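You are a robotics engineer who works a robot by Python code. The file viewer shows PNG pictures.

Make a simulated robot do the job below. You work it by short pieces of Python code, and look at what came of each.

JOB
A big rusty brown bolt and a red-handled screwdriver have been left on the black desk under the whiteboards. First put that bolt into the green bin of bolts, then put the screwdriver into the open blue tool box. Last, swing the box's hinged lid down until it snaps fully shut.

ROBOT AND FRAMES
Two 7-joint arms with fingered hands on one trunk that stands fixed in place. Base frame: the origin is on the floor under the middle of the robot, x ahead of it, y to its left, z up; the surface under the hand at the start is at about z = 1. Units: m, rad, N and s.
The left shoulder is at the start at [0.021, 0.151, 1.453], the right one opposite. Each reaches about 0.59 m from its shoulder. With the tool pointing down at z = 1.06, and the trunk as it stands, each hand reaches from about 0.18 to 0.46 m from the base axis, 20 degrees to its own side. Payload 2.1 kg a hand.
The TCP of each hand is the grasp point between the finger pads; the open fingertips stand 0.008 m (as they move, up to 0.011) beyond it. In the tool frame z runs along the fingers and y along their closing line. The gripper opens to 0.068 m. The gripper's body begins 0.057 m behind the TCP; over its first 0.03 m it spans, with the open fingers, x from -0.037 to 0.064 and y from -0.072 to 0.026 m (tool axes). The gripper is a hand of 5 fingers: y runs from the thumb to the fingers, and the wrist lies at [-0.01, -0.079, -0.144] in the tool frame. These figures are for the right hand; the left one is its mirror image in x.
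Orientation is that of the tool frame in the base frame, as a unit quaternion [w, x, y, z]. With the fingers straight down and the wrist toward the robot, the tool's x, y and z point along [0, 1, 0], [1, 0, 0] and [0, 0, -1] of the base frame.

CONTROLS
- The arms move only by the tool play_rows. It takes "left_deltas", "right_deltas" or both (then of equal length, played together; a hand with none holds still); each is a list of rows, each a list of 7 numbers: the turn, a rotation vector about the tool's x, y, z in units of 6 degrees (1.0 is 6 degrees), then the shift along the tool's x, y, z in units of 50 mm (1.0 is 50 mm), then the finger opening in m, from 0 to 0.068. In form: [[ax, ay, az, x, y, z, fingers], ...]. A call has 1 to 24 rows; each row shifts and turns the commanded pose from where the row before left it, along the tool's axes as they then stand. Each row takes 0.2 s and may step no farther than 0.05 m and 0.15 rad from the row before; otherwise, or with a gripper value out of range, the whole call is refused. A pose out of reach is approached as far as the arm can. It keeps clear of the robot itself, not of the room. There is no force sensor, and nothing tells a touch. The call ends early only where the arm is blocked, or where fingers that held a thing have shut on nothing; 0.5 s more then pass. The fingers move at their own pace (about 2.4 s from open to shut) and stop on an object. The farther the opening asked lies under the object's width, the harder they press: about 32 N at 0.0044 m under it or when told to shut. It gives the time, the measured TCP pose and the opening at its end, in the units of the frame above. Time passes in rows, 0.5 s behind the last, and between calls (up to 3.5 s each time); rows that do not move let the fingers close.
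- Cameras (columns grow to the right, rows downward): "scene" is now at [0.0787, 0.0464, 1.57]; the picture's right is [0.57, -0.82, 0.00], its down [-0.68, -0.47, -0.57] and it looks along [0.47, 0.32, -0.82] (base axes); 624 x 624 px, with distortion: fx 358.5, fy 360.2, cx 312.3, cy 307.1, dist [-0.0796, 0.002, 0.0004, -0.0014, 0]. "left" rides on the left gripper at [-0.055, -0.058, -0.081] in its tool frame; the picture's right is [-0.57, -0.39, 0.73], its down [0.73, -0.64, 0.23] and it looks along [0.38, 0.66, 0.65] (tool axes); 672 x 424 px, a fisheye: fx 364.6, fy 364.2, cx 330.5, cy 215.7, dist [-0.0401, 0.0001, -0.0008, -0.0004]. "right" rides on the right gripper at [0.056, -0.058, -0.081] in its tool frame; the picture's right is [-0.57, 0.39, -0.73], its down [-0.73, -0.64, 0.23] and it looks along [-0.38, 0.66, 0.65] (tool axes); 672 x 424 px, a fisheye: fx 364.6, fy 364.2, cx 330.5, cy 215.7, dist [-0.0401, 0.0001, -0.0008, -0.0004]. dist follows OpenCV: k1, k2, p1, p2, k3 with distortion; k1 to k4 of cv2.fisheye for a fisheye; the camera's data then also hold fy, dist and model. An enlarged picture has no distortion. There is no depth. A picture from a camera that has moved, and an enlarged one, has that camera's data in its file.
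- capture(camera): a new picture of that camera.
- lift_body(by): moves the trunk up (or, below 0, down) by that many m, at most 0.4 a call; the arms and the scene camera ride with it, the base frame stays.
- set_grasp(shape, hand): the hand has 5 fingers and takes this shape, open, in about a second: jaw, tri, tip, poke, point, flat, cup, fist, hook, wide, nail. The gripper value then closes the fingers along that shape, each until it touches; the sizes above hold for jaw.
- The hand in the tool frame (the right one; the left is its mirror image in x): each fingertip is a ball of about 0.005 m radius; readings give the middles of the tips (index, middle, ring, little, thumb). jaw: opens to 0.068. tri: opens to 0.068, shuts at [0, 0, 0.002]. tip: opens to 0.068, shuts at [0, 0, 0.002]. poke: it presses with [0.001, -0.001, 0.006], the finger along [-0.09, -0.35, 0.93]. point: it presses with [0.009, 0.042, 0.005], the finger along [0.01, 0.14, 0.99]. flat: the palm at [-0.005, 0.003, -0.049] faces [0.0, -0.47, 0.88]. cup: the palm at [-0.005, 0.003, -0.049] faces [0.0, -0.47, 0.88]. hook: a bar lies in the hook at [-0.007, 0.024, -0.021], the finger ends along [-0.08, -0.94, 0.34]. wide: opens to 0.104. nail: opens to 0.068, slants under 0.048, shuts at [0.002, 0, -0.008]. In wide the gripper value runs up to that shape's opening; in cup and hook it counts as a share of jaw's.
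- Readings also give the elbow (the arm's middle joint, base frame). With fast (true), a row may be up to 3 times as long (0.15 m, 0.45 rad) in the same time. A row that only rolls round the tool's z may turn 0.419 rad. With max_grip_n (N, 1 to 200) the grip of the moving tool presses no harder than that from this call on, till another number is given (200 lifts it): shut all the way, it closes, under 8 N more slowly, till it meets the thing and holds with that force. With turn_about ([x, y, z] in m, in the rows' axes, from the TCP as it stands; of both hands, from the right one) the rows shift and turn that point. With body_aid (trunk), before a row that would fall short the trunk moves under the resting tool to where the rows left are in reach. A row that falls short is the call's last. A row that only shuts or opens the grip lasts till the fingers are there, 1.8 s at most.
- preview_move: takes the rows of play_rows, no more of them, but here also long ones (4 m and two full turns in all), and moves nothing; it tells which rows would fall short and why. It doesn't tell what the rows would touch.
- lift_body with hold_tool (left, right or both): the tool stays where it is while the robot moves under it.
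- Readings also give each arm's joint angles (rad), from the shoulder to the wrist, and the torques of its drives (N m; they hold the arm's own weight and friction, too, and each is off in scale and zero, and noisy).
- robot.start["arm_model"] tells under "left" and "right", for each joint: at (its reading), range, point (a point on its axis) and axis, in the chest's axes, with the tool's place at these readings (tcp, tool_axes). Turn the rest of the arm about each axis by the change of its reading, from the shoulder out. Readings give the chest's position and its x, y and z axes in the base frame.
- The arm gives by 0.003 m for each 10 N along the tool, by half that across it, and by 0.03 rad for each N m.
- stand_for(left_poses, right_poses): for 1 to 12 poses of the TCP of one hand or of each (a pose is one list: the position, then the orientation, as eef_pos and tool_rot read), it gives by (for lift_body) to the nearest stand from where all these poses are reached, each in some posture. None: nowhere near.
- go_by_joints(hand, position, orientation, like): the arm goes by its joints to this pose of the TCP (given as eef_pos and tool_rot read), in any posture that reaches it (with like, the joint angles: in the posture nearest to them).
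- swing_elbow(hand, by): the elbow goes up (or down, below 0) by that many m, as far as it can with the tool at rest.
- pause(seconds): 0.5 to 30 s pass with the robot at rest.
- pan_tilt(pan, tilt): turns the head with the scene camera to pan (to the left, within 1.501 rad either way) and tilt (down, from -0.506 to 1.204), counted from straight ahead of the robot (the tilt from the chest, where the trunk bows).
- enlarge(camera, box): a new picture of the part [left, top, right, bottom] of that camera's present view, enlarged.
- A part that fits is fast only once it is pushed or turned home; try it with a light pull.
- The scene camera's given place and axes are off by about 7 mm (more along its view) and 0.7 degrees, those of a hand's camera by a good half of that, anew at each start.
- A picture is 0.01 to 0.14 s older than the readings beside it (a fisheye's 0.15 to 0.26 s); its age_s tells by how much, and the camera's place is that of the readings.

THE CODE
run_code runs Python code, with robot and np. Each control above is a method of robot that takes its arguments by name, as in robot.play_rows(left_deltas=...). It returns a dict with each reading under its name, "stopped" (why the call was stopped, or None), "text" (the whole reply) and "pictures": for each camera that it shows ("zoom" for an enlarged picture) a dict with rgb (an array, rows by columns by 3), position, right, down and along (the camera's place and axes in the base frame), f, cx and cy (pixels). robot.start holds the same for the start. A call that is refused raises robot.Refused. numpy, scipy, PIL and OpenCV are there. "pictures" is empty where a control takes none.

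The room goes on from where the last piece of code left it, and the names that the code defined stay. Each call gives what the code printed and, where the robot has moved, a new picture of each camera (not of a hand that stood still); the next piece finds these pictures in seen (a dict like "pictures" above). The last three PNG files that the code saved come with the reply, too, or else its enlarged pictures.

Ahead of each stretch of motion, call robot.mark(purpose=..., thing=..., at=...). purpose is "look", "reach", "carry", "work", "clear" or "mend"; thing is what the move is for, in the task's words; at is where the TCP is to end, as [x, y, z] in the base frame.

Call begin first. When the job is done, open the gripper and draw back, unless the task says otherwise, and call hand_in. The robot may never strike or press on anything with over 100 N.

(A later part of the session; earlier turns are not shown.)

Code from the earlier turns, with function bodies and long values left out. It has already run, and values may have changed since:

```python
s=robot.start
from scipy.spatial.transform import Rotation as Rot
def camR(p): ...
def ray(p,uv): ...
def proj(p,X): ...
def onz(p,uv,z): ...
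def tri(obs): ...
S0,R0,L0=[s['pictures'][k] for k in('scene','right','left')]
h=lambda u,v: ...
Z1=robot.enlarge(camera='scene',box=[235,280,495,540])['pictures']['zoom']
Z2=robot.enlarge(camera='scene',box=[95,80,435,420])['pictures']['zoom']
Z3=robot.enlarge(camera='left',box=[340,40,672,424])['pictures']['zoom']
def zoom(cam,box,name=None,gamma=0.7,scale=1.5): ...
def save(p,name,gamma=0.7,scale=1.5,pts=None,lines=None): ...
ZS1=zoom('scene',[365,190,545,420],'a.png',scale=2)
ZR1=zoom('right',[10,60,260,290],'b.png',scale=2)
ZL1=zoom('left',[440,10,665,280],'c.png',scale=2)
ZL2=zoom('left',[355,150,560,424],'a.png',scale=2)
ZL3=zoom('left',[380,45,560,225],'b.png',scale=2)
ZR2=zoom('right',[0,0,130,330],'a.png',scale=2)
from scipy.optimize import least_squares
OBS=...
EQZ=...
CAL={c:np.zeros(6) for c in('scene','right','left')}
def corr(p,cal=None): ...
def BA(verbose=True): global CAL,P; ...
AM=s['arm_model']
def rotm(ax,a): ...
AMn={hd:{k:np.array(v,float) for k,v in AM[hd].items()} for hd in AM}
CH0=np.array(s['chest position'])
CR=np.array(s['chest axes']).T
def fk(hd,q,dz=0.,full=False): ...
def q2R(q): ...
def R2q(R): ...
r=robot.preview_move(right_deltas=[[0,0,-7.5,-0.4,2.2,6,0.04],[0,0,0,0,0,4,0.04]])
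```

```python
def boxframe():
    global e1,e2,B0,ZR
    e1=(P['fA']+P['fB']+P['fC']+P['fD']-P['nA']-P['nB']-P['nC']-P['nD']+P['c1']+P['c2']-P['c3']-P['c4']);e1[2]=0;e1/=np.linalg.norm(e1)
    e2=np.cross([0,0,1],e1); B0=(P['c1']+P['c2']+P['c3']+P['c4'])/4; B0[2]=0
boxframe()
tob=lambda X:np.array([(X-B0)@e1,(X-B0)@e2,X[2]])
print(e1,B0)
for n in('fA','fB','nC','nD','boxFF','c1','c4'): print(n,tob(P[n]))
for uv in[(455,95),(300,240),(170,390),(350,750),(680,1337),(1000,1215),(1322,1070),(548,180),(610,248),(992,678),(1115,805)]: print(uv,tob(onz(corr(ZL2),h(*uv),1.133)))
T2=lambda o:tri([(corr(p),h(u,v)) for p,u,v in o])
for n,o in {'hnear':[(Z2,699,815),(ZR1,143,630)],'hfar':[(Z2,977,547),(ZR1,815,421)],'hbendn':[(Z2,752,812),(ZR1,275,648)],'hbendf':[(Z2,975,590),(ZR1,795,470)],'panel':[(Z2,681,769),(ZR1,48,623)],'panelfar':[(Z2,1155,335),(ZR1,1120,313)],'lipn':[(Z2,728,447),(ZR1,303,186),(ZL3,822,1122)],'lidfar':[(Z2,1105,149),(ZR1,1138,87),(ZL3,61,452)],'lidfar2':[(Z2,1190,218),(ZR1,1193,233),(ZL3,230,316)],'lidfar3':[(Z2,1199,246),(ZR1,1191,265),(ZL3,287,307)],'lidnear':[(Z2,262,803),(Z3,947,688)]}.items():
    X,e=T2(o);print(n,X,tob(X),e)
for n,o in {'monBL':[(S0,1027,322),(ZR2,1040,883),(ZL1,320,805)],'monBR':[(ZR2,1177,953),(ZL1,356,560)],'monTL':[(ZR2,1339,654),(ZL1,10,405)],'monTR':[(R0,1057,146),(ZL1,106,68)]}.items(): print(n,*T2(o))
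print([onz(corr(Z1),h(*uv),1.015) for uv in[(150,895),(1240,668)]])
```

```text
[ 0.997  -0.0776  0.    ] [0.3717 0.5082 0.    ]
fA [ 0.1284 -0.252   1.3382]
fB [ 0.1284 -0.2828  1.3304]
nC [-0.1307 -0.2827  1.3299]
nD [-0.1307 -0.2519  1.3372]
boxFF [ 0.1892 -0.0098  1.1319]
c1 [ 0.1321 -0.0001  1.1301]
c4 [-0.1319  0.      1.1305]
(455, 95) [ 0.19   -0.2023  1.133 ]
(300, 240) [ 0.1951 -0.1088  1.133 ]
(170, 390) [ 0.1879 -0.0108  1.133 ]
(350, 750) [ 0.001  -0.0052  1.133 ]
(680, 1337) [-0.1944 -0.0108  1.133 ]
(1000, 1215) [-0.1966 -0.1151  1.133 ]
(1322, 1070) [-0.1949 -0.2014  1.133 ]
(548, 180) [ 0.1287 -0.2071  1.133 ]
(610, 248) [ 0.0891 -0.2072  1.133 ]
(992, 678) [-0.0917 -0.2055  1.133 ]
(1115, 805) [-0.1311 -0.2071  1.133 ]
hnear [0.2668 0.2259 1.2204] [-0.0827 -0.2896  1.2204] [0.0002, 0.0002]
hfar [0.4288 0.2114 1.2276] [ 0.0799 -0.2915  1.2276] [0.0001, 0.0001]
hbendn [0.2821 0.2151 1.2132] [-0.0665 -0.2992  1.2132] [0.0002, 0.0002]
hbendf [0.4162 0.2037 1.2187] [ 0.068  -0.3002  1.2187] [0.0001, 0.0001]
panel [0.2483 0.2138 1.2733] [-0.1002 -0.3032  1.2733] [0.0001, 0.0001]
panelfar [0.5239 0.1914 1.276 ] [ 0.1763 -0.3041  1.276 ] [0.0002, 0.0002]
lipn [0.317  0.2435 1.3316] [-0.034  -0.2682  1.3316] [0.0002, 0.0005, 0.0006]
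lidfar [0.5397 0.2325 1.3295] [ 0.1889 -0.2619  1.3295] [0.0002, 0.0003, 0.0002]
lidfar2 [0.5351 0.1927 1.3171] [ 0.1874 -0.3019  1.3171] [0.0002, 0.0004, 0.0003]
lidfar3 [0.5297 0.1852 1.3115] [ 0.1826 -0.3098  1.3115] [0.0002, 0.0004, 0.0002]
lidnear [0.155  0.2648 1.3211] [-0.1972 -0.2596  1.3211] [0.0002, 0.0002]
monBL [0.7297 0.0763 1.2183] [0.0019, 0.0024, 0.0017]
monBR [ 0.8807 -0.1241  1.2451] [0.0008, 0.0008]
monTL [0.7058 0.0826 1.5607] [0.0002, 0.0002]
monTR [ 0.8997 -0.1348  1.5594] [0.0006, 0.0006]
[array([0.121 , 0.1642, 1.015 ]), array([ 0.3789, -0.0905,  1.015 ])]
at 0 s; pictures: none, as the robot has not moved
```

```python
ZD=1.012; ZRIM=1.131; VH=-0.209; TH0=np.radians(104)
ez=np.array([0,0,1.])
def mkbox(o,A,lo,hi):
    lo=np.array(lo,float);hi=np.array(hi,float);return (o+A@((lo+hi)/2),A,(hi-lo)/2)
def lidframe(th):
    return B0+e2*VH+ez*ZRIM,np.stack([e1,e2*np.cos(th)+ez*np.sin(th),-e2*np.sin(th)+ez*np.cos(th)],1)
def binframe():
    a=P['binBL']+P['binBR']-P['binFL']-P['binFR'];a[2]=0;L=np.linalg.norm(a)/2;a/=np.linalg.norm(a)
    o=(P['binFL']+P['binFR'])/2;zt=o[2];o=o*[1,1,0]
    W=np.linalg.norm(P['binFL']-P['binFR']+P['binBL']-P['binBR'])/2
    return o,np.stack([a,np.cross(ez,a),ez],1),L,W/2,zt
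def world(th=None):
    th=TH0 if th is None else th
    W={}
    A=np.stack([e1,e2,ez],1)
    W['boxback']=mkbox(B0,A,[-.198,-.208,ZD],[.198,-.203,ZRIM]);W['boxfront']=mkbox(B0,A,[-.198,-.008,ZD],[.198,-.003,ZRIM])
    W['boxnear']=mkbox(B0,A,[-.199,-.208,ZD],[-.194,-.003,ZRIM]);W['boxfar']=mkbox(B0,A,[.194,-.208,ZD],[.199,-.003,ZRIM])
    o,L=lidframe(th)
    W['lid']=mkbox(o,L,[-.199,0,0],[.199,.206,.058]);W['handle']=mkbox(o,L,[-.085,.092,.05],[.085,.113,.077])
    W['latchn']=mkbox(o,L,[-.132,.2,-.01],[-.09,.212,.025]);W['latchf']=mkbox(o,L,[.09,.2,-.01],[.132,.212,.025])
    o,A,Lb,w,zt=binframe()
    W['binL']=mkbox(o,A,[-.002,w-.003,ZD],[Lb,w+.002,zt]);W['binR']=mkbox(o,A,[-.002,-w-.002,ZD],[Lb,-w+.003,zt])
    W['binB']=mkbox(o,A,[Lb-.003,-w,ZD],[Lb+.002,w,zt]);W['binF']=mkbox(o,A,[-.002,-w,ZD],[.004,w,zt-.06])
    W['binFL']=mkbox(o,A,[-.002,w-.012,ZD],[.004,w,zt]);W['binFR']=mkbox(o,A,[-.002,-w,ZD],[.004,-w+.012,zt])
    W['pile']=mkbox(o,A,[0,-w,ZD],[Lb,w,ZD+.032])
    n=np.array([.7026,.7116,0]);A=np.stack([n,np.cross(ez,n),ez],1)
    W['desk']=mkbox(np.zeros(3),A,[.2,-.9,ZD-.03],[.79,.43,ZD]);W['wall']=mkbox(np.zeros(3),A,[.79,-2,0],[1,2,3])
    return W
def sdf(W,X):
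    C=np.array([b[0] for b in W.values()]);A=np.array([b[1] for b in W.values()]);H=np.array([b[2] for b in W.values()])
    d=np.abs(np.einsum('bji,nbj->nbi',A,X[:,None]-C))-H
    return np.linalg.norm(np.maximum(d,0),axis=2)+np.minimum(d.max(2),0)
def handsph(hd,g):
    y=g/2+.005
    S=[[.004,y,.002,.0055],[-.007,y,.003,.0055],[-.018,y,0,.0055],[-.028,y,-.01,.0055],[0,-y,.001,.006],
       [.005,y*.5+.02,-.025,.009],[-.012,y*.5+.02,-.025,.009],[-.03,y*.5+.018,-.03,.009],[0,-y*.6-.014,-.022,.008],[0,-y*.3-.018,-.048,.015],
       [.004,.018,-.055,.013],[-.026,.018,-.055,.013],[-.01,-.003,-.07,.026],[-.01,-.03,-.087,.028],[-.01,-.05,-.105,.032],[-.01,-.079,-.144,.042],[.056,-.062,-.088,.018],[.03,-.06,-.1,.02]]
    S=np.array(S)
    if hd=='left':S[:,0]*=-1
    return S
def spheres(hd,q,dz,g):
    p,T,J=fk(hd,q,dz);S=handsph(hd,g)
    X=[p+S[:,:3]@T.T,np.linspace(J[1],J[3],6),np.linspace(J[3],J[4],3)[1:],np.linspace(J[4],J[5],4)[1:-1]]
    r=np.concatenate([S[:,3],[.055,.05,.045,.045,.045,.047],[.043,.04],[.04,.04]])
    return p,T,J,np.vstack(X),r
def clear(hd,q,dz,g,W,skip=()):
    p,T,J,X,r=spheres(hd,q,dz,g);W={k:v for k,v in W.items() if k not in skip};d=sdf(W,X)-r[:,None]
    i,j=np.unravel_index(d.argmin(),d.shape);return round(float(d.min()),3),int(i),list(W)[j]
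DOWN=np.array([[0,1,0],[1,0,0],[0,0,-1.]])
def ori(yaw,a=0,b=0):
    # yaw of tool y (deg); a: fingers lean toward tool +y; b: fingers lean toward tool +x
    return rotm(ez,np.radians(yaw))@DOWN@rotm(np.array([1.,0,0]),-np.radians(a))@rotm(np.array([0,1.,0]),np.radians(b))
def rv(R): return Rot.from_matrix(R).as_rotvec()
W0=world()
rng=np.random.default_rng(0)
def place_opt(hd,dz,b,sgn,off=0.,n=6):
    o,A,Lb,w,zt=binframe();lo,hi=AMn[hd]['range'].T.copy();lo=lo+.1;hi=hi-.1;lo[3]=.5
    axt=np.array([np.cos(np.radians(b)),0,np.sin(np.radians(b))])
    ts=np.linspace(-.085,.055,8)-off;rb=np.array([.009]*7+[.015])
    def f(q):
        p,T,J,X,r=spheres(hd,q,dz,.03);ax=T@axt;Bp=p+ts[:,None]*ax
        d=(sdf(W0,X)-r[:,None]).min(1);db=(sdf(W0,Bp)-rb[:,None]).min(1);lb=(Bp-o)@A
        return np.concatenate([30*np.maximum(.015-d,0),30*np.maximum(.004-db,0),30*np.maximum(.014+rb-lb[:,0],0),30*np.maximum(np.abs(lb[:,1])+rb+.014-w,0),[(lb[0,2]-ZD-.04),(lb[-1,2]-ZD-.045)],[max(0,.3-sgn*ax@A[:,0])],.002*q])
    best=None
    for k in range(n):
        q0=np.clip(np.array([1.2,-.1,0,.6,0,.6,0])+rng.normal(size=7)*[.2,.1,.6,.1,1.5,.6,1.5],lo+.01,hi-.01)
        r=least_squares(f,q0,bounds=(lo,hi),max_nfev=60)
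        if best is None or r.cost<best.cost:best=r
    q=best.x;p,T,J=fk(hd,q,dz);ax=T@axt
    print(hd,dz,b,sgn,'cost %.4f'%best.cost,'q',q.round(2),'p',p.round(3),'ax(bin)',(ax@A).round(2),'z(bin)',(T[:,2]@A).round(2),'ends z',(p[2]+ts[[0,-1]]*ax[2]).round(3),clear(hd,q,dz,.03,W0))
    return q
import time;t0=time.time()
for hd in('right','left'):
    for dz in(-.12,-.2):
        for sgn in(1,-1):
            for b in(0,20):
                place_opt(hd,dz,b*sgn,sgn,n=3)
print(time.time()-t0)
```

```text
right -0.12 0 1 cost 0.0037 q [ 0.69 -0.29 -0.22  0.74 -0.86 -0.08  1.45] p [0.503 0.055 1.109] ax(bin) [0.44 0.66 0.61] z(bin) [ 0.81  0.   -0.59] ends z [1.057 1.142] (0.015, 17, 'binL')
right -0.12 20 1 cost 0.0061 q [ 0.91 -0.24 -0.63  0.75 -0.16 -0.71  0.1 ] p [0.494 0.046 1.102] ax(bin) [ 0.29  0.66 -0.69] z(bin) [ 0.19 -0.47 -0.86] ends z [1.161 1.064] (0.015, 17, 'binL')
right -0.12 0 -1 cost 0.0100 q [ 0.66 -0.21 -0.28  0.75 -0.2   0.16  2.58] p [0.502 0.034 1.153] ax(bin) [-0.29 -0.66  0.69] z(bin) [0.89 0.08 0.45] ends z [1.094 1.191] (0.015, 11, 'binF')
right -0.12 -20 -1 cost 0.0067 q [ 0.98 -0.15 -0.42  0.5  -2.09  0.64 -0.21] p [0.516 0.043 1.116] ax(bin) [-0.59 -0.59 -0.55] z(bin) [ 0.94 -0.35 -0.02] ends z [1.162 1.086] (0.015, 12, 'binFL')
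right -0.2 0 1 cost 0.0086 q [ 0.96 -0.3  -0.73  0.95  2.44  0.97 -1.33] p [0.506 0.076 1.146] ax(bin) [0.65 0.42 0.64] z(bin) [ 0.76 -0.27 -0.59] ends z [1.092 1.182] (0.015, 14, 'binL')
right -0.2 20 1 cost 0.0065 q [ 0.85 -0.11 -0.39  1.02 -2.37  0.66 -1.69] p [0.493 0.076 1.126] ax(bin) [ 0.53 -0.23  0.81] z(bin) [0.86 0.52 0.01] ends z [1.057 1.171] (0.015, 11, 'binF')
right -0.2 0 -1 cost 0.0094 q [ 0.83 -0.12 -0.59  0.92 -0.8  -0.25 -2.89] p [0.523 0.048 1.147] ax(bin) [-0.29 -0.56  0.77] z(bin) [0.92 0.06 0.39] ends z [1.082 1.19 ] (0.015, 12, 'binF')
right -0.2 -20 -1 cost 0.0139 q [ 0.83 -0.17 -0.41  1.08  0.09 -0.52 -2.02] p [0.531 0.022 1.142] ax(bin) [-0.52 -0.14 -0.84] z(bin) [ 0.6  -0.78  0.16] ends z [1.213 1.095] (0.015, 12, 'binFL')
left -0.12 0 1 cost 0.0036 q [ 0.99  0.   -0.16  0.55  0.56 -0.44 -0.45] p [0.548 0.085 1.113] ax(bin) [ 0.87  0.5  -0.01] z(bin) [ 0.23 -0.42 -0.88] ends z [1.114 1.113] (0.015, 16, 'binFL')
left -0.12 20 1 cost 0.0019 q [ 1.1   0.06 -0.6   0.5  -2.22  0.73  1.59] p [0.524 0.075 1.097] ax(bin) [ 0.79 -0.5   0.35] z(bin) [ 0.61 -0.26 -0.75] ends z [1.068 1.117] (0.015, 9, 'binL')
left -0.12 0 -1 cost 0.0119 q [ 1.04  0.06 -0.66  0.5  -0.49 -0.19 -1.05] p [0.576 0.125 1.161] ax(bin) [-0.3  -0.5   0.81] z(bin) [ 0.94 -0.31  0.15] ends z [1.092 1.206] (0.015, 17, 'binL')
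left -0.12 -20 -1 cost 0.0156 q [ 0.97 -0.05  0.06  0.5  -1.2   0.08 -1.22] p [0.578 0.146 1.182] ax(bin) [-0.76 -0.34  0.55] z(bin) [ 0.87 -0.34  0.36] ends z [1.135 1.213] (0.015, 13, 'binL')
left -0.2 0 1 cost 0.0009 q [ 1.19 -0.29  0.35  0.59 -0.63 -0.89 -0.08] p [0.535 0.084 1.083] ax(bin) [0.73 0.63 0.24] z(bin) [ 0.31  0.01 -0.95] ends z [1.063 1.097] (0.015, 14, 'binL')
left -0.2 20 1 cost 0.0010 q [ 1.26  0.06 -0.91  0.69 -2.74  1.05 -2.67] p [0.521 0.074 1.079] ax(bin) [ 0.75  0.64 -0.19] z(bin) [ 0.2   0.01 -0.98] ends z [1.095 1.068] (0.015, 14, 'binL')
left -0.2 0 -1 cost 0.0048 q [ 1.22  0.05 -0.36  0.7  -2.21  1.33  0.62] p [0.51  0.042 1.116] ax(bin) [-0.3  -0.66  0.69] z(bin) [ 0.44 -0.74 -0.51] ends z [1.057 1.154] (0.015, 12, 'binL')
left -0.2 -20 -1 cost 0.0150 q [ 1.25 -0.3   0.09  0.5   1.98  1.04 -0.95] p [0.558 0.109 1.16 ] ax(bin) [-0.46  0.66 -0.59] z(bin) [ 0.57 -0.61 -0.55] ends z [1.21  1.127] (0.015, 7, 'binL')
4.9209864139556885
at 0 s; pictures: none, as the robot has not moved
```

```python
from scipy.optimize import minimize
def place2(hd,dz,b,off,n=12,reach=.405,show=2):
    o,A,Lb,w,zt=binframe();sh=fk(hd,np.zeros(7),dz)[2][1]
    axt=np.array([np.cos(np.radians(b)),0,np.sin(np.radians(b))])
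    ts=np.linspace(-.078,.054,8)+off;rb=np.array([.009]*7+[.015]);S=handsph(hd,.032)
    def geo(x):
        p=x[:3];T=ori(x[3]*100)@rotm(np.array([0,1.,0]),np.radians(x[5]*100))@rotm(np.array([1.,0,0]),-np.radians(x[4]*100))@rotm(np.array([0,1.,0]),np.radians(b))
        X=p+S[:,:3]@T.T;wr=X[15];X=np.vstack([X,np.linspace(wr,sh,9)[1:5]]);r=np.concatenate([S[:,3],[.04]*4])
        return p,T,X,r,wr,T@axt
    def f(x):
        p,T,X,r,wr,ax=geo(x);Bp=p+ts[:,None]*ax
        d=(sdf(W0,X)-r[:,None]).min(1);lb=(Bp-o)@A
        return np.concatenate([30*np.maximum(.012-d,0),30*np.maximum(ZD+.034+rb-lb[:,2],0),30*np.maximum(.016+rb-lb[:,0],0),30*np.maximum(np.abs(lb[:,1])+rb+.012-w,0),[30*max(0,np.linalg.norm(wr-sh)-reach)],[p[2]+off*ax[2]-ZD-.04,.02*ax[2]]])
    out=[]
    for k in range(n):
        x0=np.concatenate([o+A@[.08,0,1.1],[rng.uniform(-.45,.2) if k%3 else rng.uniform(.7,1.3),rng.uniform(0,.3),rng.uniform(-.3,.3)]])
        r=least_squares(f,x0,max_nfev=150,x_scale=[.1,.1,.1,1,1,1]);out.append((r.cost,r.x))
    out.sort(key=lambda t:t[0])
    for c,x in out[:show]:
        p,T,X,r,wr,ax=geo(x)
        print(hd,dz,b,off,'cost %.4f'%c,'p',p.round(3),'yaw,a,pitch',(x[3:]*100).round(0),'ends z',(p[2]+ts[[0,-1]]*ax[2]).round(3),'wrist',wr.round(3))
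for hd,dz,b,off in[('right',-.15,0,0),('right',-.2,0,0),('right',-.2,15,0),('right',-.2,15,.02),('right',-.15,15,.02),('right',-.25,15,.02),('right',-.2,15,.035),('left',-.15,0,0),('left',-.2,0,0),('left',-.2,20,0),('left',-.15,20,0.02),('left',-.2,20,0.02)]:
    place2(hd,dz,b,off)
```

```text
right -0.15 0 0 cost 0.0009 p [0.505 0.055 1.093] yaw,a,pitch [11. 28. 29.] ends z [1.055 1.12 ] wrist [ 0.38  -0.023  1.166]
right -0.15 0 0 cost 0.0009 p [0.505 0.055 1.093] yaw,a,pitch [11. 28. 29.] ends z [1.055 1.12 ] wrist [ 0.38  -0.023  1.166]
right -0.2 0 0 cost 0.0006 p [0.509 0.059 1.086] yaw,a,pitch [ 7. 20. 24.] ends z [1.055 1.108] wrist [ 0.393 -0.008  1.181]
right -0.2 0 0 cost 0.0006 p [0.509 0.059 1.086] yaw,a,pitch [ 7. 20. 24.] ends z [1.055 1.108] wrist [ 0.393 -0.008  1.181]
right -0.2 15 0 cost 0.0006 p [0.51  0.062 1.085] yaw,a,pitch [ 5. 20. 23.] ends z [1.055 1.106] wrist [ 0.396 -0.03   1.16 ]
right -0.2 15 0 cost 0.0006 p [0.51  0.062 1.085] yaw,a,pitch [ 5. 20. 23.] ends z [1.055 1.106] wrist [ 0.396 -0.03   1.16 ]
right -0.2 15 0.02 cost 0.0005 p [0.512 0.052 1.077] yaw,a,pitch [-3. 15. 22.] ends z [1.055 1.104] wrist [ 0.396 -0.026  1.163]
right -0.2 15 0.02 cost 0.0005 p [0.512 0.052 1.077] yaw,a,pitch [-3. 15. 22.] ends z [1.055 1.104] wrist [ 0.396 -0.026  1.163]
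right -0.15 15 0.02 cost 0.0007 p [0.508 0.038 1.097] yaw,a,pitch [ 11.  61. -30.] ends z [1.126 1.061] wrist [ 0.362 -0.034  1.119]
right -0.15 15 0.02 cost 0.0011 p [0.501 0.039 1.109] yaw,a,pitch [ 14.  25. -41.] ends z [1.147 1.061] wrist [0.37  0.031 1.209]
right -0.25 15 0.02 cost 0.0004 p [0.513 0.053 1.073] yaw,a,pitch [-4. 12. 18.] ends z [1.055 1.095] wrist [ 0.403 -0.02   1.171]
right -0.25 15 0.02 cost 0.0004 p [0.513 0.053 1.073] yaw,a,pitch [-4. 12. 18.] ends z [1.055 1.095] wrist [ 0.403 -0.02   1.171]
right -0.2 15 0.035 cost 0.0005 p [0.507 0.047 1.07 ] yaw,a,pitch [-11.   8.  20.] ends z [1.055 1.1  ] wrist [ 0.395 -0.019  1.17 ]
right -0.2 15 0.035 cost 0.0005 p [0.507 0.047 1.07 ] yaw,a,pitch [-11.   8.  20.] ends z [1.055 1.1  ] wrist [ 0.395 -0.019  1.17 ]
left -0.15 0 0 cost 0.0006 p [0.516 0.066 1.085] yaw,a,pitch [ 1. 14.  5.] ends z [1.079 1.09 ] wrist [0.405 0.063 1.207]
left -0.15 0 0 cost 0.0006 p [0.516 0.066 1.085] yaw,a,pitch [ 1. 14.  5.] ends z [1.079 1.09 ] wrist [0.405 0.063 1.207]
left -0.2 0 0 cost 0.0003 p [0.515 0.065 1.078] yaw,a,pitch [ 2. 11. 10.] ends z [1.065 1.087] wrist [0.411 0.049 1.204]
left -0.2 0 0 cost 0.0003 p [0.515 0.065 1.078] yaw,a,pitch [ 2. 11. 10.] ends z [1.065 1.087] wrist [0.411 0.049 1.204]
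left -0.2 20 0 cost 0.0003 p [0.513 0.063 1.077] yaw,a,pitch [  4.  10. -17.] ends z [1.1   1.061] wrist [0.412 0.054 1.207]
left -0.2 20 0 cost 0.0003 p [0.513 0.063 1.077] yaw,a,pitch [  4.  10. -17.] ends z [1.1   1.061] wrist [0.412 0.054 1.207]
left -0.15 20 0.02 cost 0.0003 p [0.512 0.057 1.083] yaw,a,pitch [ -8.  12. -17.] ends z [1.1   1.061] wrist [0.407 0.069 1.208]
left -0.15 20 0.02 cost 0.0003 p [0.512 0.057 1.083] yaw,a,pitch [ -8.  12. -17.] ends z [1.1   1.061] wrist [0.407 0.069 1.208]
left -0.2 20 0.02 cost 0.0002 p [0.514 0.056 1.076] yaw,a,pitch [ -7.  10. -12.] ends z [1.088 1.061] wrist [0.412 0.053 1.205]
left -0.2 20 0.02 cost 0.0002 p [0.514 0.056 1.076] yaw,a,pitch [ -7.  10. -12.] ends z [1.088 1.061] wrist [0.412 0.053 1.205]
at 0 s; pictures: none, as the robot has not moved
```

```python
def ori2(yaw,a,pitch,b):
    return ori(yaw)@rotm(np.array([0,1.,0]),np.radians(pitch))@rotm(np.array([1.,0,0]),-np.radians(a))@rotm(np.array([0,1.,0]),np.radians(b))
def ik(hd,p,T,dz,q0,elbow=None,wq=.003):
    lo,hi=AMn[hd]['range'].T;q0=np.clip(np.array(q0,float),lo+.01,hi-.01)
    def f(q):
        pp,TT,J=fk(hd,q,dz);r=[(pp-p)*5,rv(TT@T.T),wq*(q-q0)]
        if elbow is not None:r.append(.1*(J[3]-elbow))
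        return np.concatenate(r)
    o=least_squares(f,q0,bounds=(lo,hi),max_nfev=100);return o.x,float(np.linalg.norm(o.fun[:6]))
def allik(hd,p,T,dz,elbow,n=14):
    out=[]
    for k in range(n):
        q,e=ik(hd,p,T,dz,np.array([.8,.4,0,1.2,0,0,0])+rng.normal(size=7)*[.3,.3,.5,.2,1.7,1,1.7],elbow,wq=.0003)
        if e<.01 and all(np.abs(q-o).max()>.3 for o in out): out.append(q)
    return out
Tg=ori(45,0,10);pg=np.array([.372,.011,1.022]);Tp=ori2(0,16,22,10);pp=np.array([.51,.055,1.08])
for nm,p,T,dz in[('grasp',pg,Tg,-.2),('grasp',pg,Tg,-.12),('above',pg+[0,0,.1],Tg,-.2),('prebin',pp+[-.04,-.04,.1],ori2(10,30,22,10),-.2),('place',pp,Tp,-.2)]:
    for el in([.15,-.3,1.25],[.15,-.25,1.05]):
        for q in allik('right',p,T,dz,np.array(el)): print(nm,dz,q.round(2),fk('right',q,dz)[2][3].round(3),clear('right',q,dz,.04,W0,skip=['desk']))
    print()
```

```text
grasp -0.2 [ 0.66  0.09 -0.49  1.5  -2.45  1.42  3.  ] [ 0.172 -0.16   1.094] (0.02, 6, 'binF')
grasp -0.2 [ 1.43  0.46 -1.77  1.5   1.39 -0.64  0.37] [ 0.225 -0.227  1.218] (0.02, 6, 'binF')
grasp -0.2 [ 1.43  0.46 -1.77  1.5  -1.75  0.64 -2.77] [ 0.225 -0.227  1.219] (0.02, 6, 'binF')
grasp -0.2 [ 1.87  0.19 -2.51  1.5  -0.69  0.11  3.  ] [ 0.235 -0.178  1.298] (0.02, 6, 'binF')
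grasp -0.2 [ 0.91  0.37 -0.99  1.5  -2.12  1.12 -3.  ] [ 0.197 -0.211  1.135] (0.02, 6, 'binF')
grasp -0.2 [ 0.65  0.09 -0.49  1.5  -2.46  1.43  3.  ] [ 0.172 -0.16   1.094] (0.02, 6, 'binF')
grasp -0.2 [ 0.76  0.24 -0.71  1.5   0.85 -1.29  0.  ] [ 0.183 -0.187  1.109] (0.02, 6, 'binF')

grasp -0.12 [ 1.04  0.37 -1.49  1.24  1.23 -0.64  0.12] [ 0.205 -0.207  1.226] (0.02, 6, 'binF')
grasp -0.12 [ 1.07  0.37 -1.55  1.24 -1.88  0.61 -3.  ] [ 0.208 -0.207  1.231] (0.02, 6, 'binF')
grasp -0.12 [ 0.69  0.23 -0.85  1.24 -2.25  0.98  3.  ] [ 0.172 -0.182  1.177] (0.02, 6, 'binF')
grasp -0.12 [ 1.52  0.17 -2.42  1.24 -0.89  0.09  3.  ] [ 0.238 -0.173  1.304] (0.02, 6, 'binF')
grasp -0.12 [ 1.06  0.37 -1.53  1.24 -1.9   0.62 -3.  ] [ 0.207 -0.207  1.229] (0.02, 6, 'binF')
grasp -0.12 [ 0.62  0.16 -0.69  1.24  0.79 -1.06 -0.22] [ 0.164 -0.17   1.167] (0.02, 6, 'binF')
grasp -0.12 [ 0.62  0.16 -0.69  1.24 -2.35  1.06  2.92] [ 0.164 -0.17   1.167] (0.02, 6, 'binF')

above -0.2 [ 1.57  0.51 -1.52  1.6   1.51 -0.95  0.38] [ 0.224 -0.236  1.253] (0.023, 6, 'binFL')
above -0.2 [ 1.57  0.51 -1.52  1.6  -1.63  0.95 -2.76] [ 0.224 -0.236  1.254] (0.023, 6, 'binFL')
above -0.2 [ 2.18  0.25 -2.45  1.6  -0.55  0.33  3.  ] [ 0.21  -0.189  1.361] (0.023, 6, 'binFL')
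above -0.2 [ 0.98  0.2  -0.62  1.6  -2.21  1.59 -3.  ] [ 0.213 -0.181  1.149] (0.023, 6, 'binFL')
above -0.2 [ 0.96  0.17 -0.57  1.6   0.9  -1.62  0.11] [ 0.211 -0.175  1.145] (0.023, 6, 'binFL')
above -0.2 [ 0.83 -0.12 -0.24  1.6  -2.59  1.84  3.  ] [ 0.198 -0.12   1.126] (0.023, 6, 'binFL')
above -0.2 [ 2.18  0.25 -2.45  1.6  -0.55  0.33  3.  ] [ 0.21  -0.189  1.361] (0.023, 6, 'binFL')

prebin -0.2 [ 1.54  0.5  -1.57  1.57 -2.69  0.66 -1.39] [ 0.225 -0.235  1.247] (0.048, 4, 'binFL')
prebin -0.2 [ 1.54  0.5  -1.57  1.57  0.46 -0.66  1.75] [ 0.225 -0.235  1.247] (0.048, 4, 'binFL')
prebin -0.2 [ 0.92  0.18 -0.59  1.57  0.39 -0.98  0.84] [ 0.206 -0.177  1.138] (0.048, 4, 'binFL')
prebin -0.2 [ 0.92  0.18 -0.59  1.57 -2.75  0.98 -2.3 ] [ 0.206 -0.177  1.138] (0.048, 4, 'binFL')

place -0.2 [ 1.41  0.06 -1.69  0.83  0.75 -0.46  1.56] [ 0.237 -0.14   1.214] (0.012, 17, 'binFL')
place -0.2 [ 1.41  0.06 -1.69  0.83 -2.39  0.46 -1.58] [ 0.237 -0.14   1.214] (0.012, 17, 'binFL')
place -0.2 [ 1.06 -0.06 -0.77  0.83  0.38 -0.68  0.93] [ 0.219 -0.121  1.163] (0.011, 17, 'binFL')
place -0.2 [ 1.06 -0.06 -0.77  0.83 -2.76  0.68 -2.21] [ 0.219 -0.121  1.163] (0.011, 17, 'binFL')
at 0 s; pictures: none, as the robot has not moved
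```

```python
frb=lambda u,v,z:B0+u*e1+v*e2+z*ez
ps=np.array([.26,.138,1.026])
for nm,p,T,dz,els in[('grasp',ps,ori(45),0,[[.03,.2,1.22],[.1,.25,1.3]]),('grasp a20',ps,ori(45,20),0,[[.03,.2,1.22]]),('grasp',ps,ori(45),.06,[[.03,.2,1.28]]),('up',ps+[0,0,.15],ori(45,10),0,[[.03,.25,1.22]]),
   ('up2',ps+[0,0,.35],ori(30,40),0,[[.03,.3,1.25],[.03,.35,1.45]]),('over',np.array([.27,.3,1.38]),ori(0,30),0,[[0.,.35,1.35]]),
   ('abovebox',frb(-.09,-.14,1.2),ori(-45,0),0,[[0.,.4,1.35]]),('in',frb(-.09,-.14,1.035),ori(-45,0),-.15,[[0.,.4,1.25]]),('in',frb(-.09,-.14,1.035),ori(-45,0),-.1,[[0.,.4,1.25]]),('in45',frb(-.06,-.125,1.035),ori(45,-15),-.15,[[0.,.4,1.25]])]:
    for el in els:
        for q in allik('left',p,T,dz,np.array(el)):
            if abs(q[6])<2.99 and abs(q[4])<2.85: print(nm,dz,q.round(2),fk('left',q,dz)[2][3].round(3),clear('left',q,dz,.04,W0,skip=['desk']))
    print()
```

```text
grasp 0 [-0.03  0.26 -0.61  1.52 -0.47 -1.28  1.55] [0.036 0.191 1.239] (0.058, 25, 'lid')
grasp 0 [-0.03  0.26 -0.61  1.52  2.67  1.28 -1.59] [0.036 0.191 1.239] (0.058, 25, 'lid')
grasp 0 [ 0.47  0.54 -1.44  1.52 -0.01 -1.42  2.13] [0.115 0.241 1.277] (-0.024, 24, 'lid')

grasp a20 0 [ 0.02  0.23 -0.87  1.32 -0.85 -1.37  1.93] [0.042 0.181 1.237] (0.07, 24, 'lid')
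grasp a20 0 [ 0.02  0.23 -0.87  1.32  2.29  1.37 -1.21] [0.042 0.181 1.237] (0.07, 24, 'lid')

grasp 0.06 [ 0.1   0.16 -0.69  1.02  2.59  1.   -1.36] [0.062 0.169 1.299] (0.048, 24, 'lid')
grasp 0.06 [ 0.1   0.16 -0.69  1.02 -0.55 -1.    1.78] [0.062 0.169 1.299] (0.047, 24, 'lid')

up 0 [ 0.05  0.39 -0.72  2.22 -0.53 -1.91  1.34] [0.051 0.218 1.247] (0.022, 7, 'handle')
up 0 [ 1.07  0.68 -1.85  2.22 -2.79  2.01 -0.75] [0.181 0.268 1.359] (-0.027, 25, 'lid')


over 0 [-0.5   0.86  1.04  2.44  1.12 -1.14  0.24] [-0.028  0.33   1.338] (0.037, 4, 'latchn')
over 0 [ 2.64  2.28 -2.1   2.44  1.12 -1.13  0.24] [-0.028  0.33   1.338] (0.037, 4, 'latchn')
over 0 [-0.5   0.86  1.04  2.44 -2.02  1.14 -2.9 ] [-0.028  0.33   1.338] (0.037, 4, 'latchn')

abovebox 0 [-0.08  1.18  0.12  1.27  1.8  -1.23 -1.24] [0.04  0.353 1.371] (0.056, 5, 'lid')
abovebox 0 [-1.15  1.68  0.53  1.27 -0.51  0.83  1.55] [0.064 0.366 1.449] (0.056, 5, 'lid')
abovebox 0 [-0.08  1.18  0.12  1.27 -1.34  1.23  1.9 ] [0.04  0.353 1.371] (0.056, 5, 'lid')
abovebox 0 [1.07 0.29 1.56 1.27 2.58 2.01 0.91] [0.198 0.237 1.356] (-0.027, 24, 'latchn')
abovebox 0 [1.95 0.74 2.57 1.27 1.15 1.09 0.65] [0.171 0.308 1.49 ] (0.057, 5, 'lid')

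in -0.15 [ 0.02  1.33 -0.28  1.22  2.1  -1.02 -1.37] [0.047 0.361 1.246] (0.002, 16, 'boxnear')
in -0.15 [-1.15  1.79  0.33  1.23 -0.21  0.77  1.35] [0.082 0.361 1.304] (0.002, 16, 'boxnear')
in -0.15 [ 0.02  1.33 -0.28  1.22 -1.04  1.02  1.77] [0.047 0.361 1.246] (0.002, 16, 'boxnear')

in -0.1 [ 0.17  1.14 -0.37  1.   -1.15  1.04  1.64] [0.061 0.345 1.259] (0.002, 16, 'boxnear')
in -0.1 [ 0.16  1.14 -0.36  1.    1.99 -1.04 -1.5 ] [0.061 0.344 1.259] (0.002, 16, 'boxnear')

in45 -0.15 [ 0.42  1.29 -0.63  1.47 -2.13  1.11 -2.18] [0.071 0.356 1.244] (-0.004, 16, 'boxback')
in45 -0.15 [ 0.42  1.29 -0.63  1.47  1.01 -1.11  0.96] [0.071 0.356 1.244] (-0.004, 16, 'boxback')
at 0 s; pictures: none, as the robot has not moved
```

```python
for dz in(-.12,-.15,-.17,-.2): print(dz,clear('left',s['left_joint angles'],dz,.068,W0),clear('right',s['right_joint angles'],dz,.068,W0))
print(robot.stand_for(right_poses=[list(pg)+R2q(Tg),list(pp)+R2q(Tp)])['text'])
print(robot.stand_for(left_poses=[list(ps)+R2q(ori(45)),list(frb(-.07,-.14,1.035))+R2q(ori(-45)),[.3,.25,1.38]+R2q(ori(10,20))])['text'])
```

```text
-0.12 (0.055, 4, 'latchn') (0.172, 0, 'lid')
-0.15 (0.031, 4, 'latchn') (0.16, 0, 'lid')
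-0.17 (0.022, 4, 'latchn') (0.149, 16, 'lid')
-0.2 (0.018, 8, 'latchn') (0.129, 16, 'lid')
by: -0.3
by: -0.2
at 0 s; pictures: scene
```

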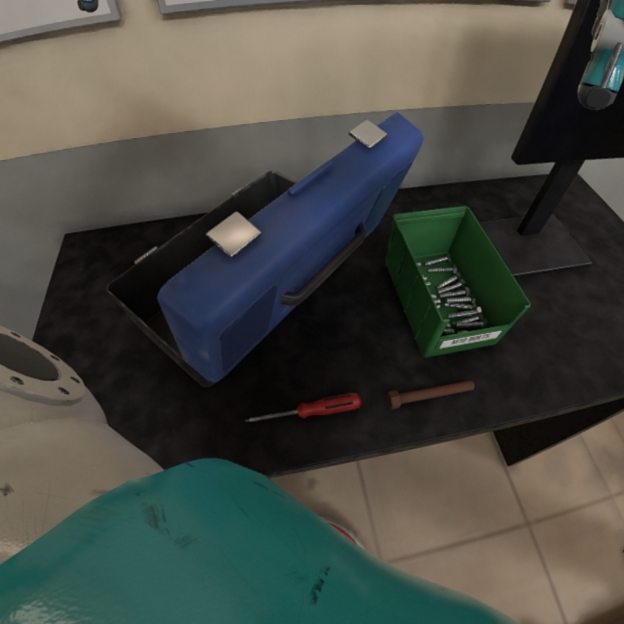

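```python
from scipy.spatial.transform import Slerp, RotationSpline
from scipy.interpolate import PchipInterpolator, CubicSpline
U=np.radians(6)
def rows_of(p0,T0,poses):
    rows=[];p,T=np.array(p0,float),T0
    for p1,T1,g in poses:
        rows.append([*map(float,rv(T.T@T1)/U),*map(float,T.T@(np.array(p1)-p)/.05),float(g)]);p,T=np.array(p1,float),T1
    return rows
last=s
def cur(hd): return np.array(last[hd+'_eef_pos']),q2R(last[hd+'_tool_rot'])
def path(p0,T0,g0,wps,v=.04,w=.125,ease=True):
    # smooth path through waypoints (p,T,g); returns per-row poses
    Ps=np.array([p0]+[x[0] for x in wps],float);Ts=[T0]+[x[1] for x in wps];G=np.array([g0]+[x[2] for x in wps],float)
    d=[max(np.linalg.norm(Ps[i+1]-Ps[i])/v,np.linalg.norm(rv(Ts[i].T@Ts[i+1]))/w,.05) for i in range(len(wps))]
    t=np.concatenate([[0],np.cumsum(d)]);Tm=Ts[len(Ts)//2]
    fp=PchipInterpolator(t,Ps);fr=PchipInterpolator(t,np.array([rv(T@Tm.T) for T in Ts]))
    tt=np.linspace(0,t[-1],400);X=fp(tt);Rr=Rot.from_rotvec(fr(tt))
    ds=np.maximum(np.linalg.norm(np.diff(X,axis=0),axis=1)/v,(Rr[:-1].inv()*Rr[1:]).magnitude()/w)+1e-9
    S=np.concatenate([[0],np.cumsum(ds)])
    n=int(np.ceil(S[-1]+(1 if ease else 0)-1e-6));wt=np.ones(n)
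    if ease and n>2: wt[0]=wt[-1]=.5
    tk=np.interp(np.cumsum(wt)/wt.sum()*S[-1],S,tt)
    return [(fp(k),Rot.from_rotvec(fr(k)).as_matrix()@Tm,float(np.interp(k,t,G))) for k in tk]
def pv(hd,poses,shift=0):
    r=robot.preview_move(**{hd+'_deltas':rows_of(*cur(hd),[(np.array(p)+[0,0,shift],T,g) for p,T,g in poses])})
    return r['text'].split('\n')[0]
for sh in(.17,.2,.24):
    print(sh,pv('right',[(pg+[0,0,.1],Tg,.04),(pg,Tg,.04),(pg+[0,0,.1],Tg,.04),(pp+[-.04,-.04,.1],ori2(10,30,22,10),.04),(pp,Tp,.04)]+[(pp+[k*.004,k*.002,0],Tp,.04) for k in range(1,8)],sh))
```

```text
0.17 right hand would fall short: row 9, 10, 11, 12 (row 9: the arm is stretched; short by 0.004 m and 0.0 rad; the last pose is in reach with the trunk moved by -0.1 m; with body_aid the robot looks for a place from which the rows are in reach)
0.2 right hand would fall short: row 11, 12 (row 11: the arm is stretched; short by 0.005 m and 0.0 rad; the last pose is in reach with the trunk moved by -0.1 m; with body_aid the robot looks for a place from which the rows are in reach)
0.24 right hand would fall short: row 12 (row 12: the arm is stretched; short by 0.004 m and 0.0 rad; the last pose is in reach with the trunk moved by -0.05 m; with body_aid the robot looks for a place from which the rows are in reach)
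at 0 s; pictures: scene
```

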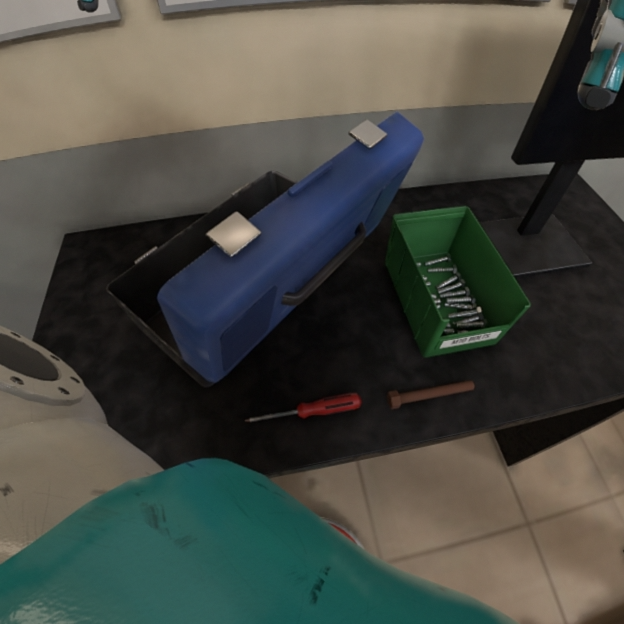

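```python
LOG=[s]
def report(r):
    global last
    last=r;LOG.append({k:v for k,v in r.items() if k!='pictures'})
    dz=r['chest position'][2]-CH0[2]
    print('t',r['t'],'stopped',r['stopped'],'dz',round(dz,3))
    for hd in('left','right'):
        if hd+'_eef_pos' in r: print(' ',hd,r[hd+'_eef_pos'],'g',r[hd+'_gripper_width'],'q',r[hd+'_joint angles'],'el',r[hd+'_elbow'],'tq',r[hd+'_joint torques'],clear(hd,r[hd+'_joint angles'],dz,r[hd+'_gripper_width'],W0))
CMD={hd:(*cur(hd),.068) for hd in('left','right')}
def play(left=None,right=None,**kw):
    a={};n=max(len(left or []),len(right or []))
    for hd,ps_ in(('left',left),('right',right)):
        if ps_: a[hd+'_deltas']=rows_of(*CMD[hd][:2],ps_+[ps_[-1]]*(n-len(ps_)))
    r=robot.play_rows(**a,**kw);report(r)
    for hd,ps_ in(('left',left),('right',right)):
        if ps_:
            CMD[hd]=ps_[-1];p,T=cur(hd);print('  err',hd,p-CMD[hd][0],np.degrees(rv(T@CMD[hd][1].T)).round(2))
    return r
def lift(by,hold=None):
    r=robot.lift_body(by=by,**({'hold_tool':hold} if hold else {}));report(r)
    for hd in CMD: CMD[hd]=(*cur(hd),CMD[hd][2])
    return r
pa=pg+[-.01,-.01,.09]
R_=path(*CMD['right'],[(pa+[0,0,.2],Tg,.045)])
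n=len(R_);p0,T0,_=CMD['left'];sl=Slerp([0,1],Rot.from_matrix([T0,ori(0,20)]))
L_=[(p0+(np.array([.29,.33,1.555])-p0)*k,sl(k).as_matrix(),.068) for k in np.linspace(0,1,n+1)[1:]]
print(n,pv('right',R_),pv('left',L_))
robot.mark(purpose='reach',thing='big rusty brown bolt',at=[float(x) for x in pg])
r=play(left=L_,right=R_)
print(r['text'])
```

```text
8 every row is in reach every row is in reach
t 3.0 stopped None dz -0.001
  left [0.2876, 0.3276, 1.5571] g 0.0674 q [0.344, 1.798, 0.497, 1.712, 1.728, -1.381, 0.248] el [0.021, 0.357, 1.5131] tq [1.42, 4.6, 1.98, -0.85, -0.07, 0.32, -0.03] (0.14, 18, 'lid')
  right [0.3608, -0.0027, 1.3121] g 0.0453 q [1.539, 0.611, -1.518, 1.737, -1.682, 0.941, -2.717] el [0.2136, -0.2541, 1.4478] tq [5.75, 0.54, 2.9, 0.22, 0.05, -0.19, -0.01] (0.164, 5, 'lid')
  err left [-0.0024 -0.0024  0.0021] [ 0.04  0.29 -0.24]
  err right [-0.0012 -0.0037  0.0001] [0.09 0.02 0.  ]
t: 3.0
left_eef_pos: [0.2876, 0.3276, 1.5571]
left_tool_rot: [0.121, 0.698, 0.695, 0.121]
left_gripper_width: 0.0674
left_shape: jaw
left_fingertips: [[-0.0038, 0.0377, 0.0025], [0.007, 0.0392, 0.0028], [0.0181, 0.0393, 0.0], [0.0284, 0.0369, -0.0116], [0.0003, -0.039, 0.0019]]
left_joint angles: [0.344, 1.798, 0.497, 1.712, 1.728, -1.381, 0.248]
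left_joint torques: [1.42, 4.6, 1.98, -0.85, -0.07, 0.32, -0.03]
left_elbow: [0.021, 0.357, 1.5131]
right_eef_pos: [0.3608, -0.0027, 1.3121]
right_tool_rot: [-0.081, 0.381, 0.92, 0.034]
right_gripper_width: 0.0453
right_shape: jaw
right_fingertips: [[0.0038, 0.0267, 0.0027], [-0.0073, 0.0268, 0.0028], [-0.0178, 0.0284, 0.0004], [-0.028, 0.028, -0.009], [0.0, -0.0276, 0.0023]]
right_joint angles: [1.539, 0.611, -1.518, 1.737, -1.682, 0.941, -2.717]
right_joint torques: [5.75, 0.54, 2.9, 0.22, 0.05, -0.19, -0.01]
right_elbow: [0.2136, -0.2541, 1.4478]
left joints allow a turn about the tool's z of: [1.571, -2.269]
right joints allow a turn about the tool's z of: [2.618, 0.0]
trunk travel left (down, up): [-0.692, 0.212]
chest position: [0.006, 0.0019, 1.4526]
chest axes: [[1.0, 0.0, -0.0079], [0.0, 1.0, -0.0014], [0.0079, 0.0014, 1.0]]
head pan, tilt: [0.6, 0.963]
at 3 s; pictures: scene, right, left
```

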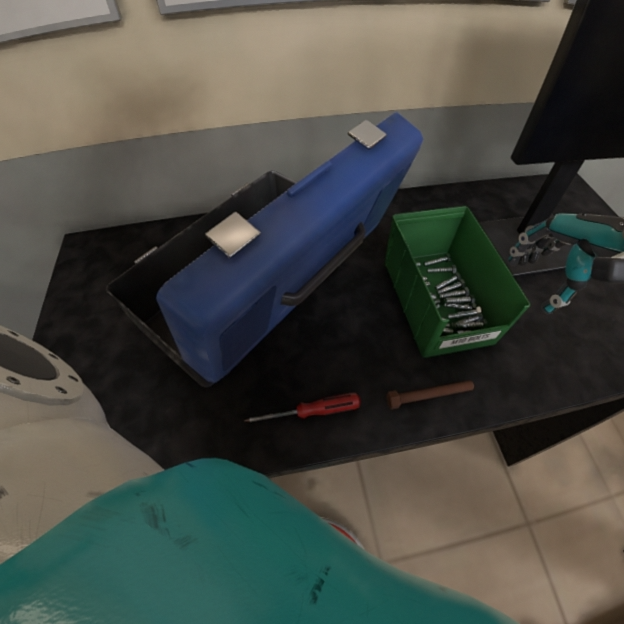

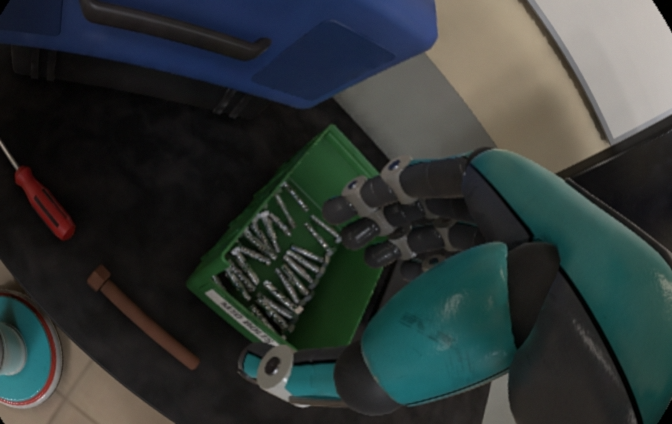

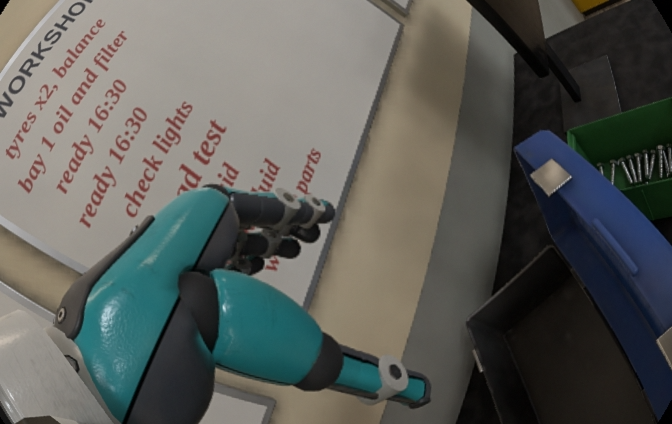

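```python
def zoom(cam,box,name=None,gamma=0.7,scale=2,pts=None,lines=None):
    z=robot.enlarge(camera=cam,box=box)['pictures']['zoom'];z['cam']=cam
    if name: save(corr(z),name,gamma,scale,pts,lines)
    return z
def tips(hd,r=None):
    r=r or last;return np.array(r[hd+'_eef_pos'])+np.array(r[hd+'_fingertips'])@q2R(r[hd+'_tool_rot']).T
r1=last
ZR3=zoom('right',[170,120,400,350],'a.png')
ZR4=zoom('right',[0,150,210,375],'b.png')
ZS2=zoom('scene',[490,190,624,324],'c.png',pts=tips('right'))
```

```text
at 3 s; pictures: a.png, b.png, c.png
```

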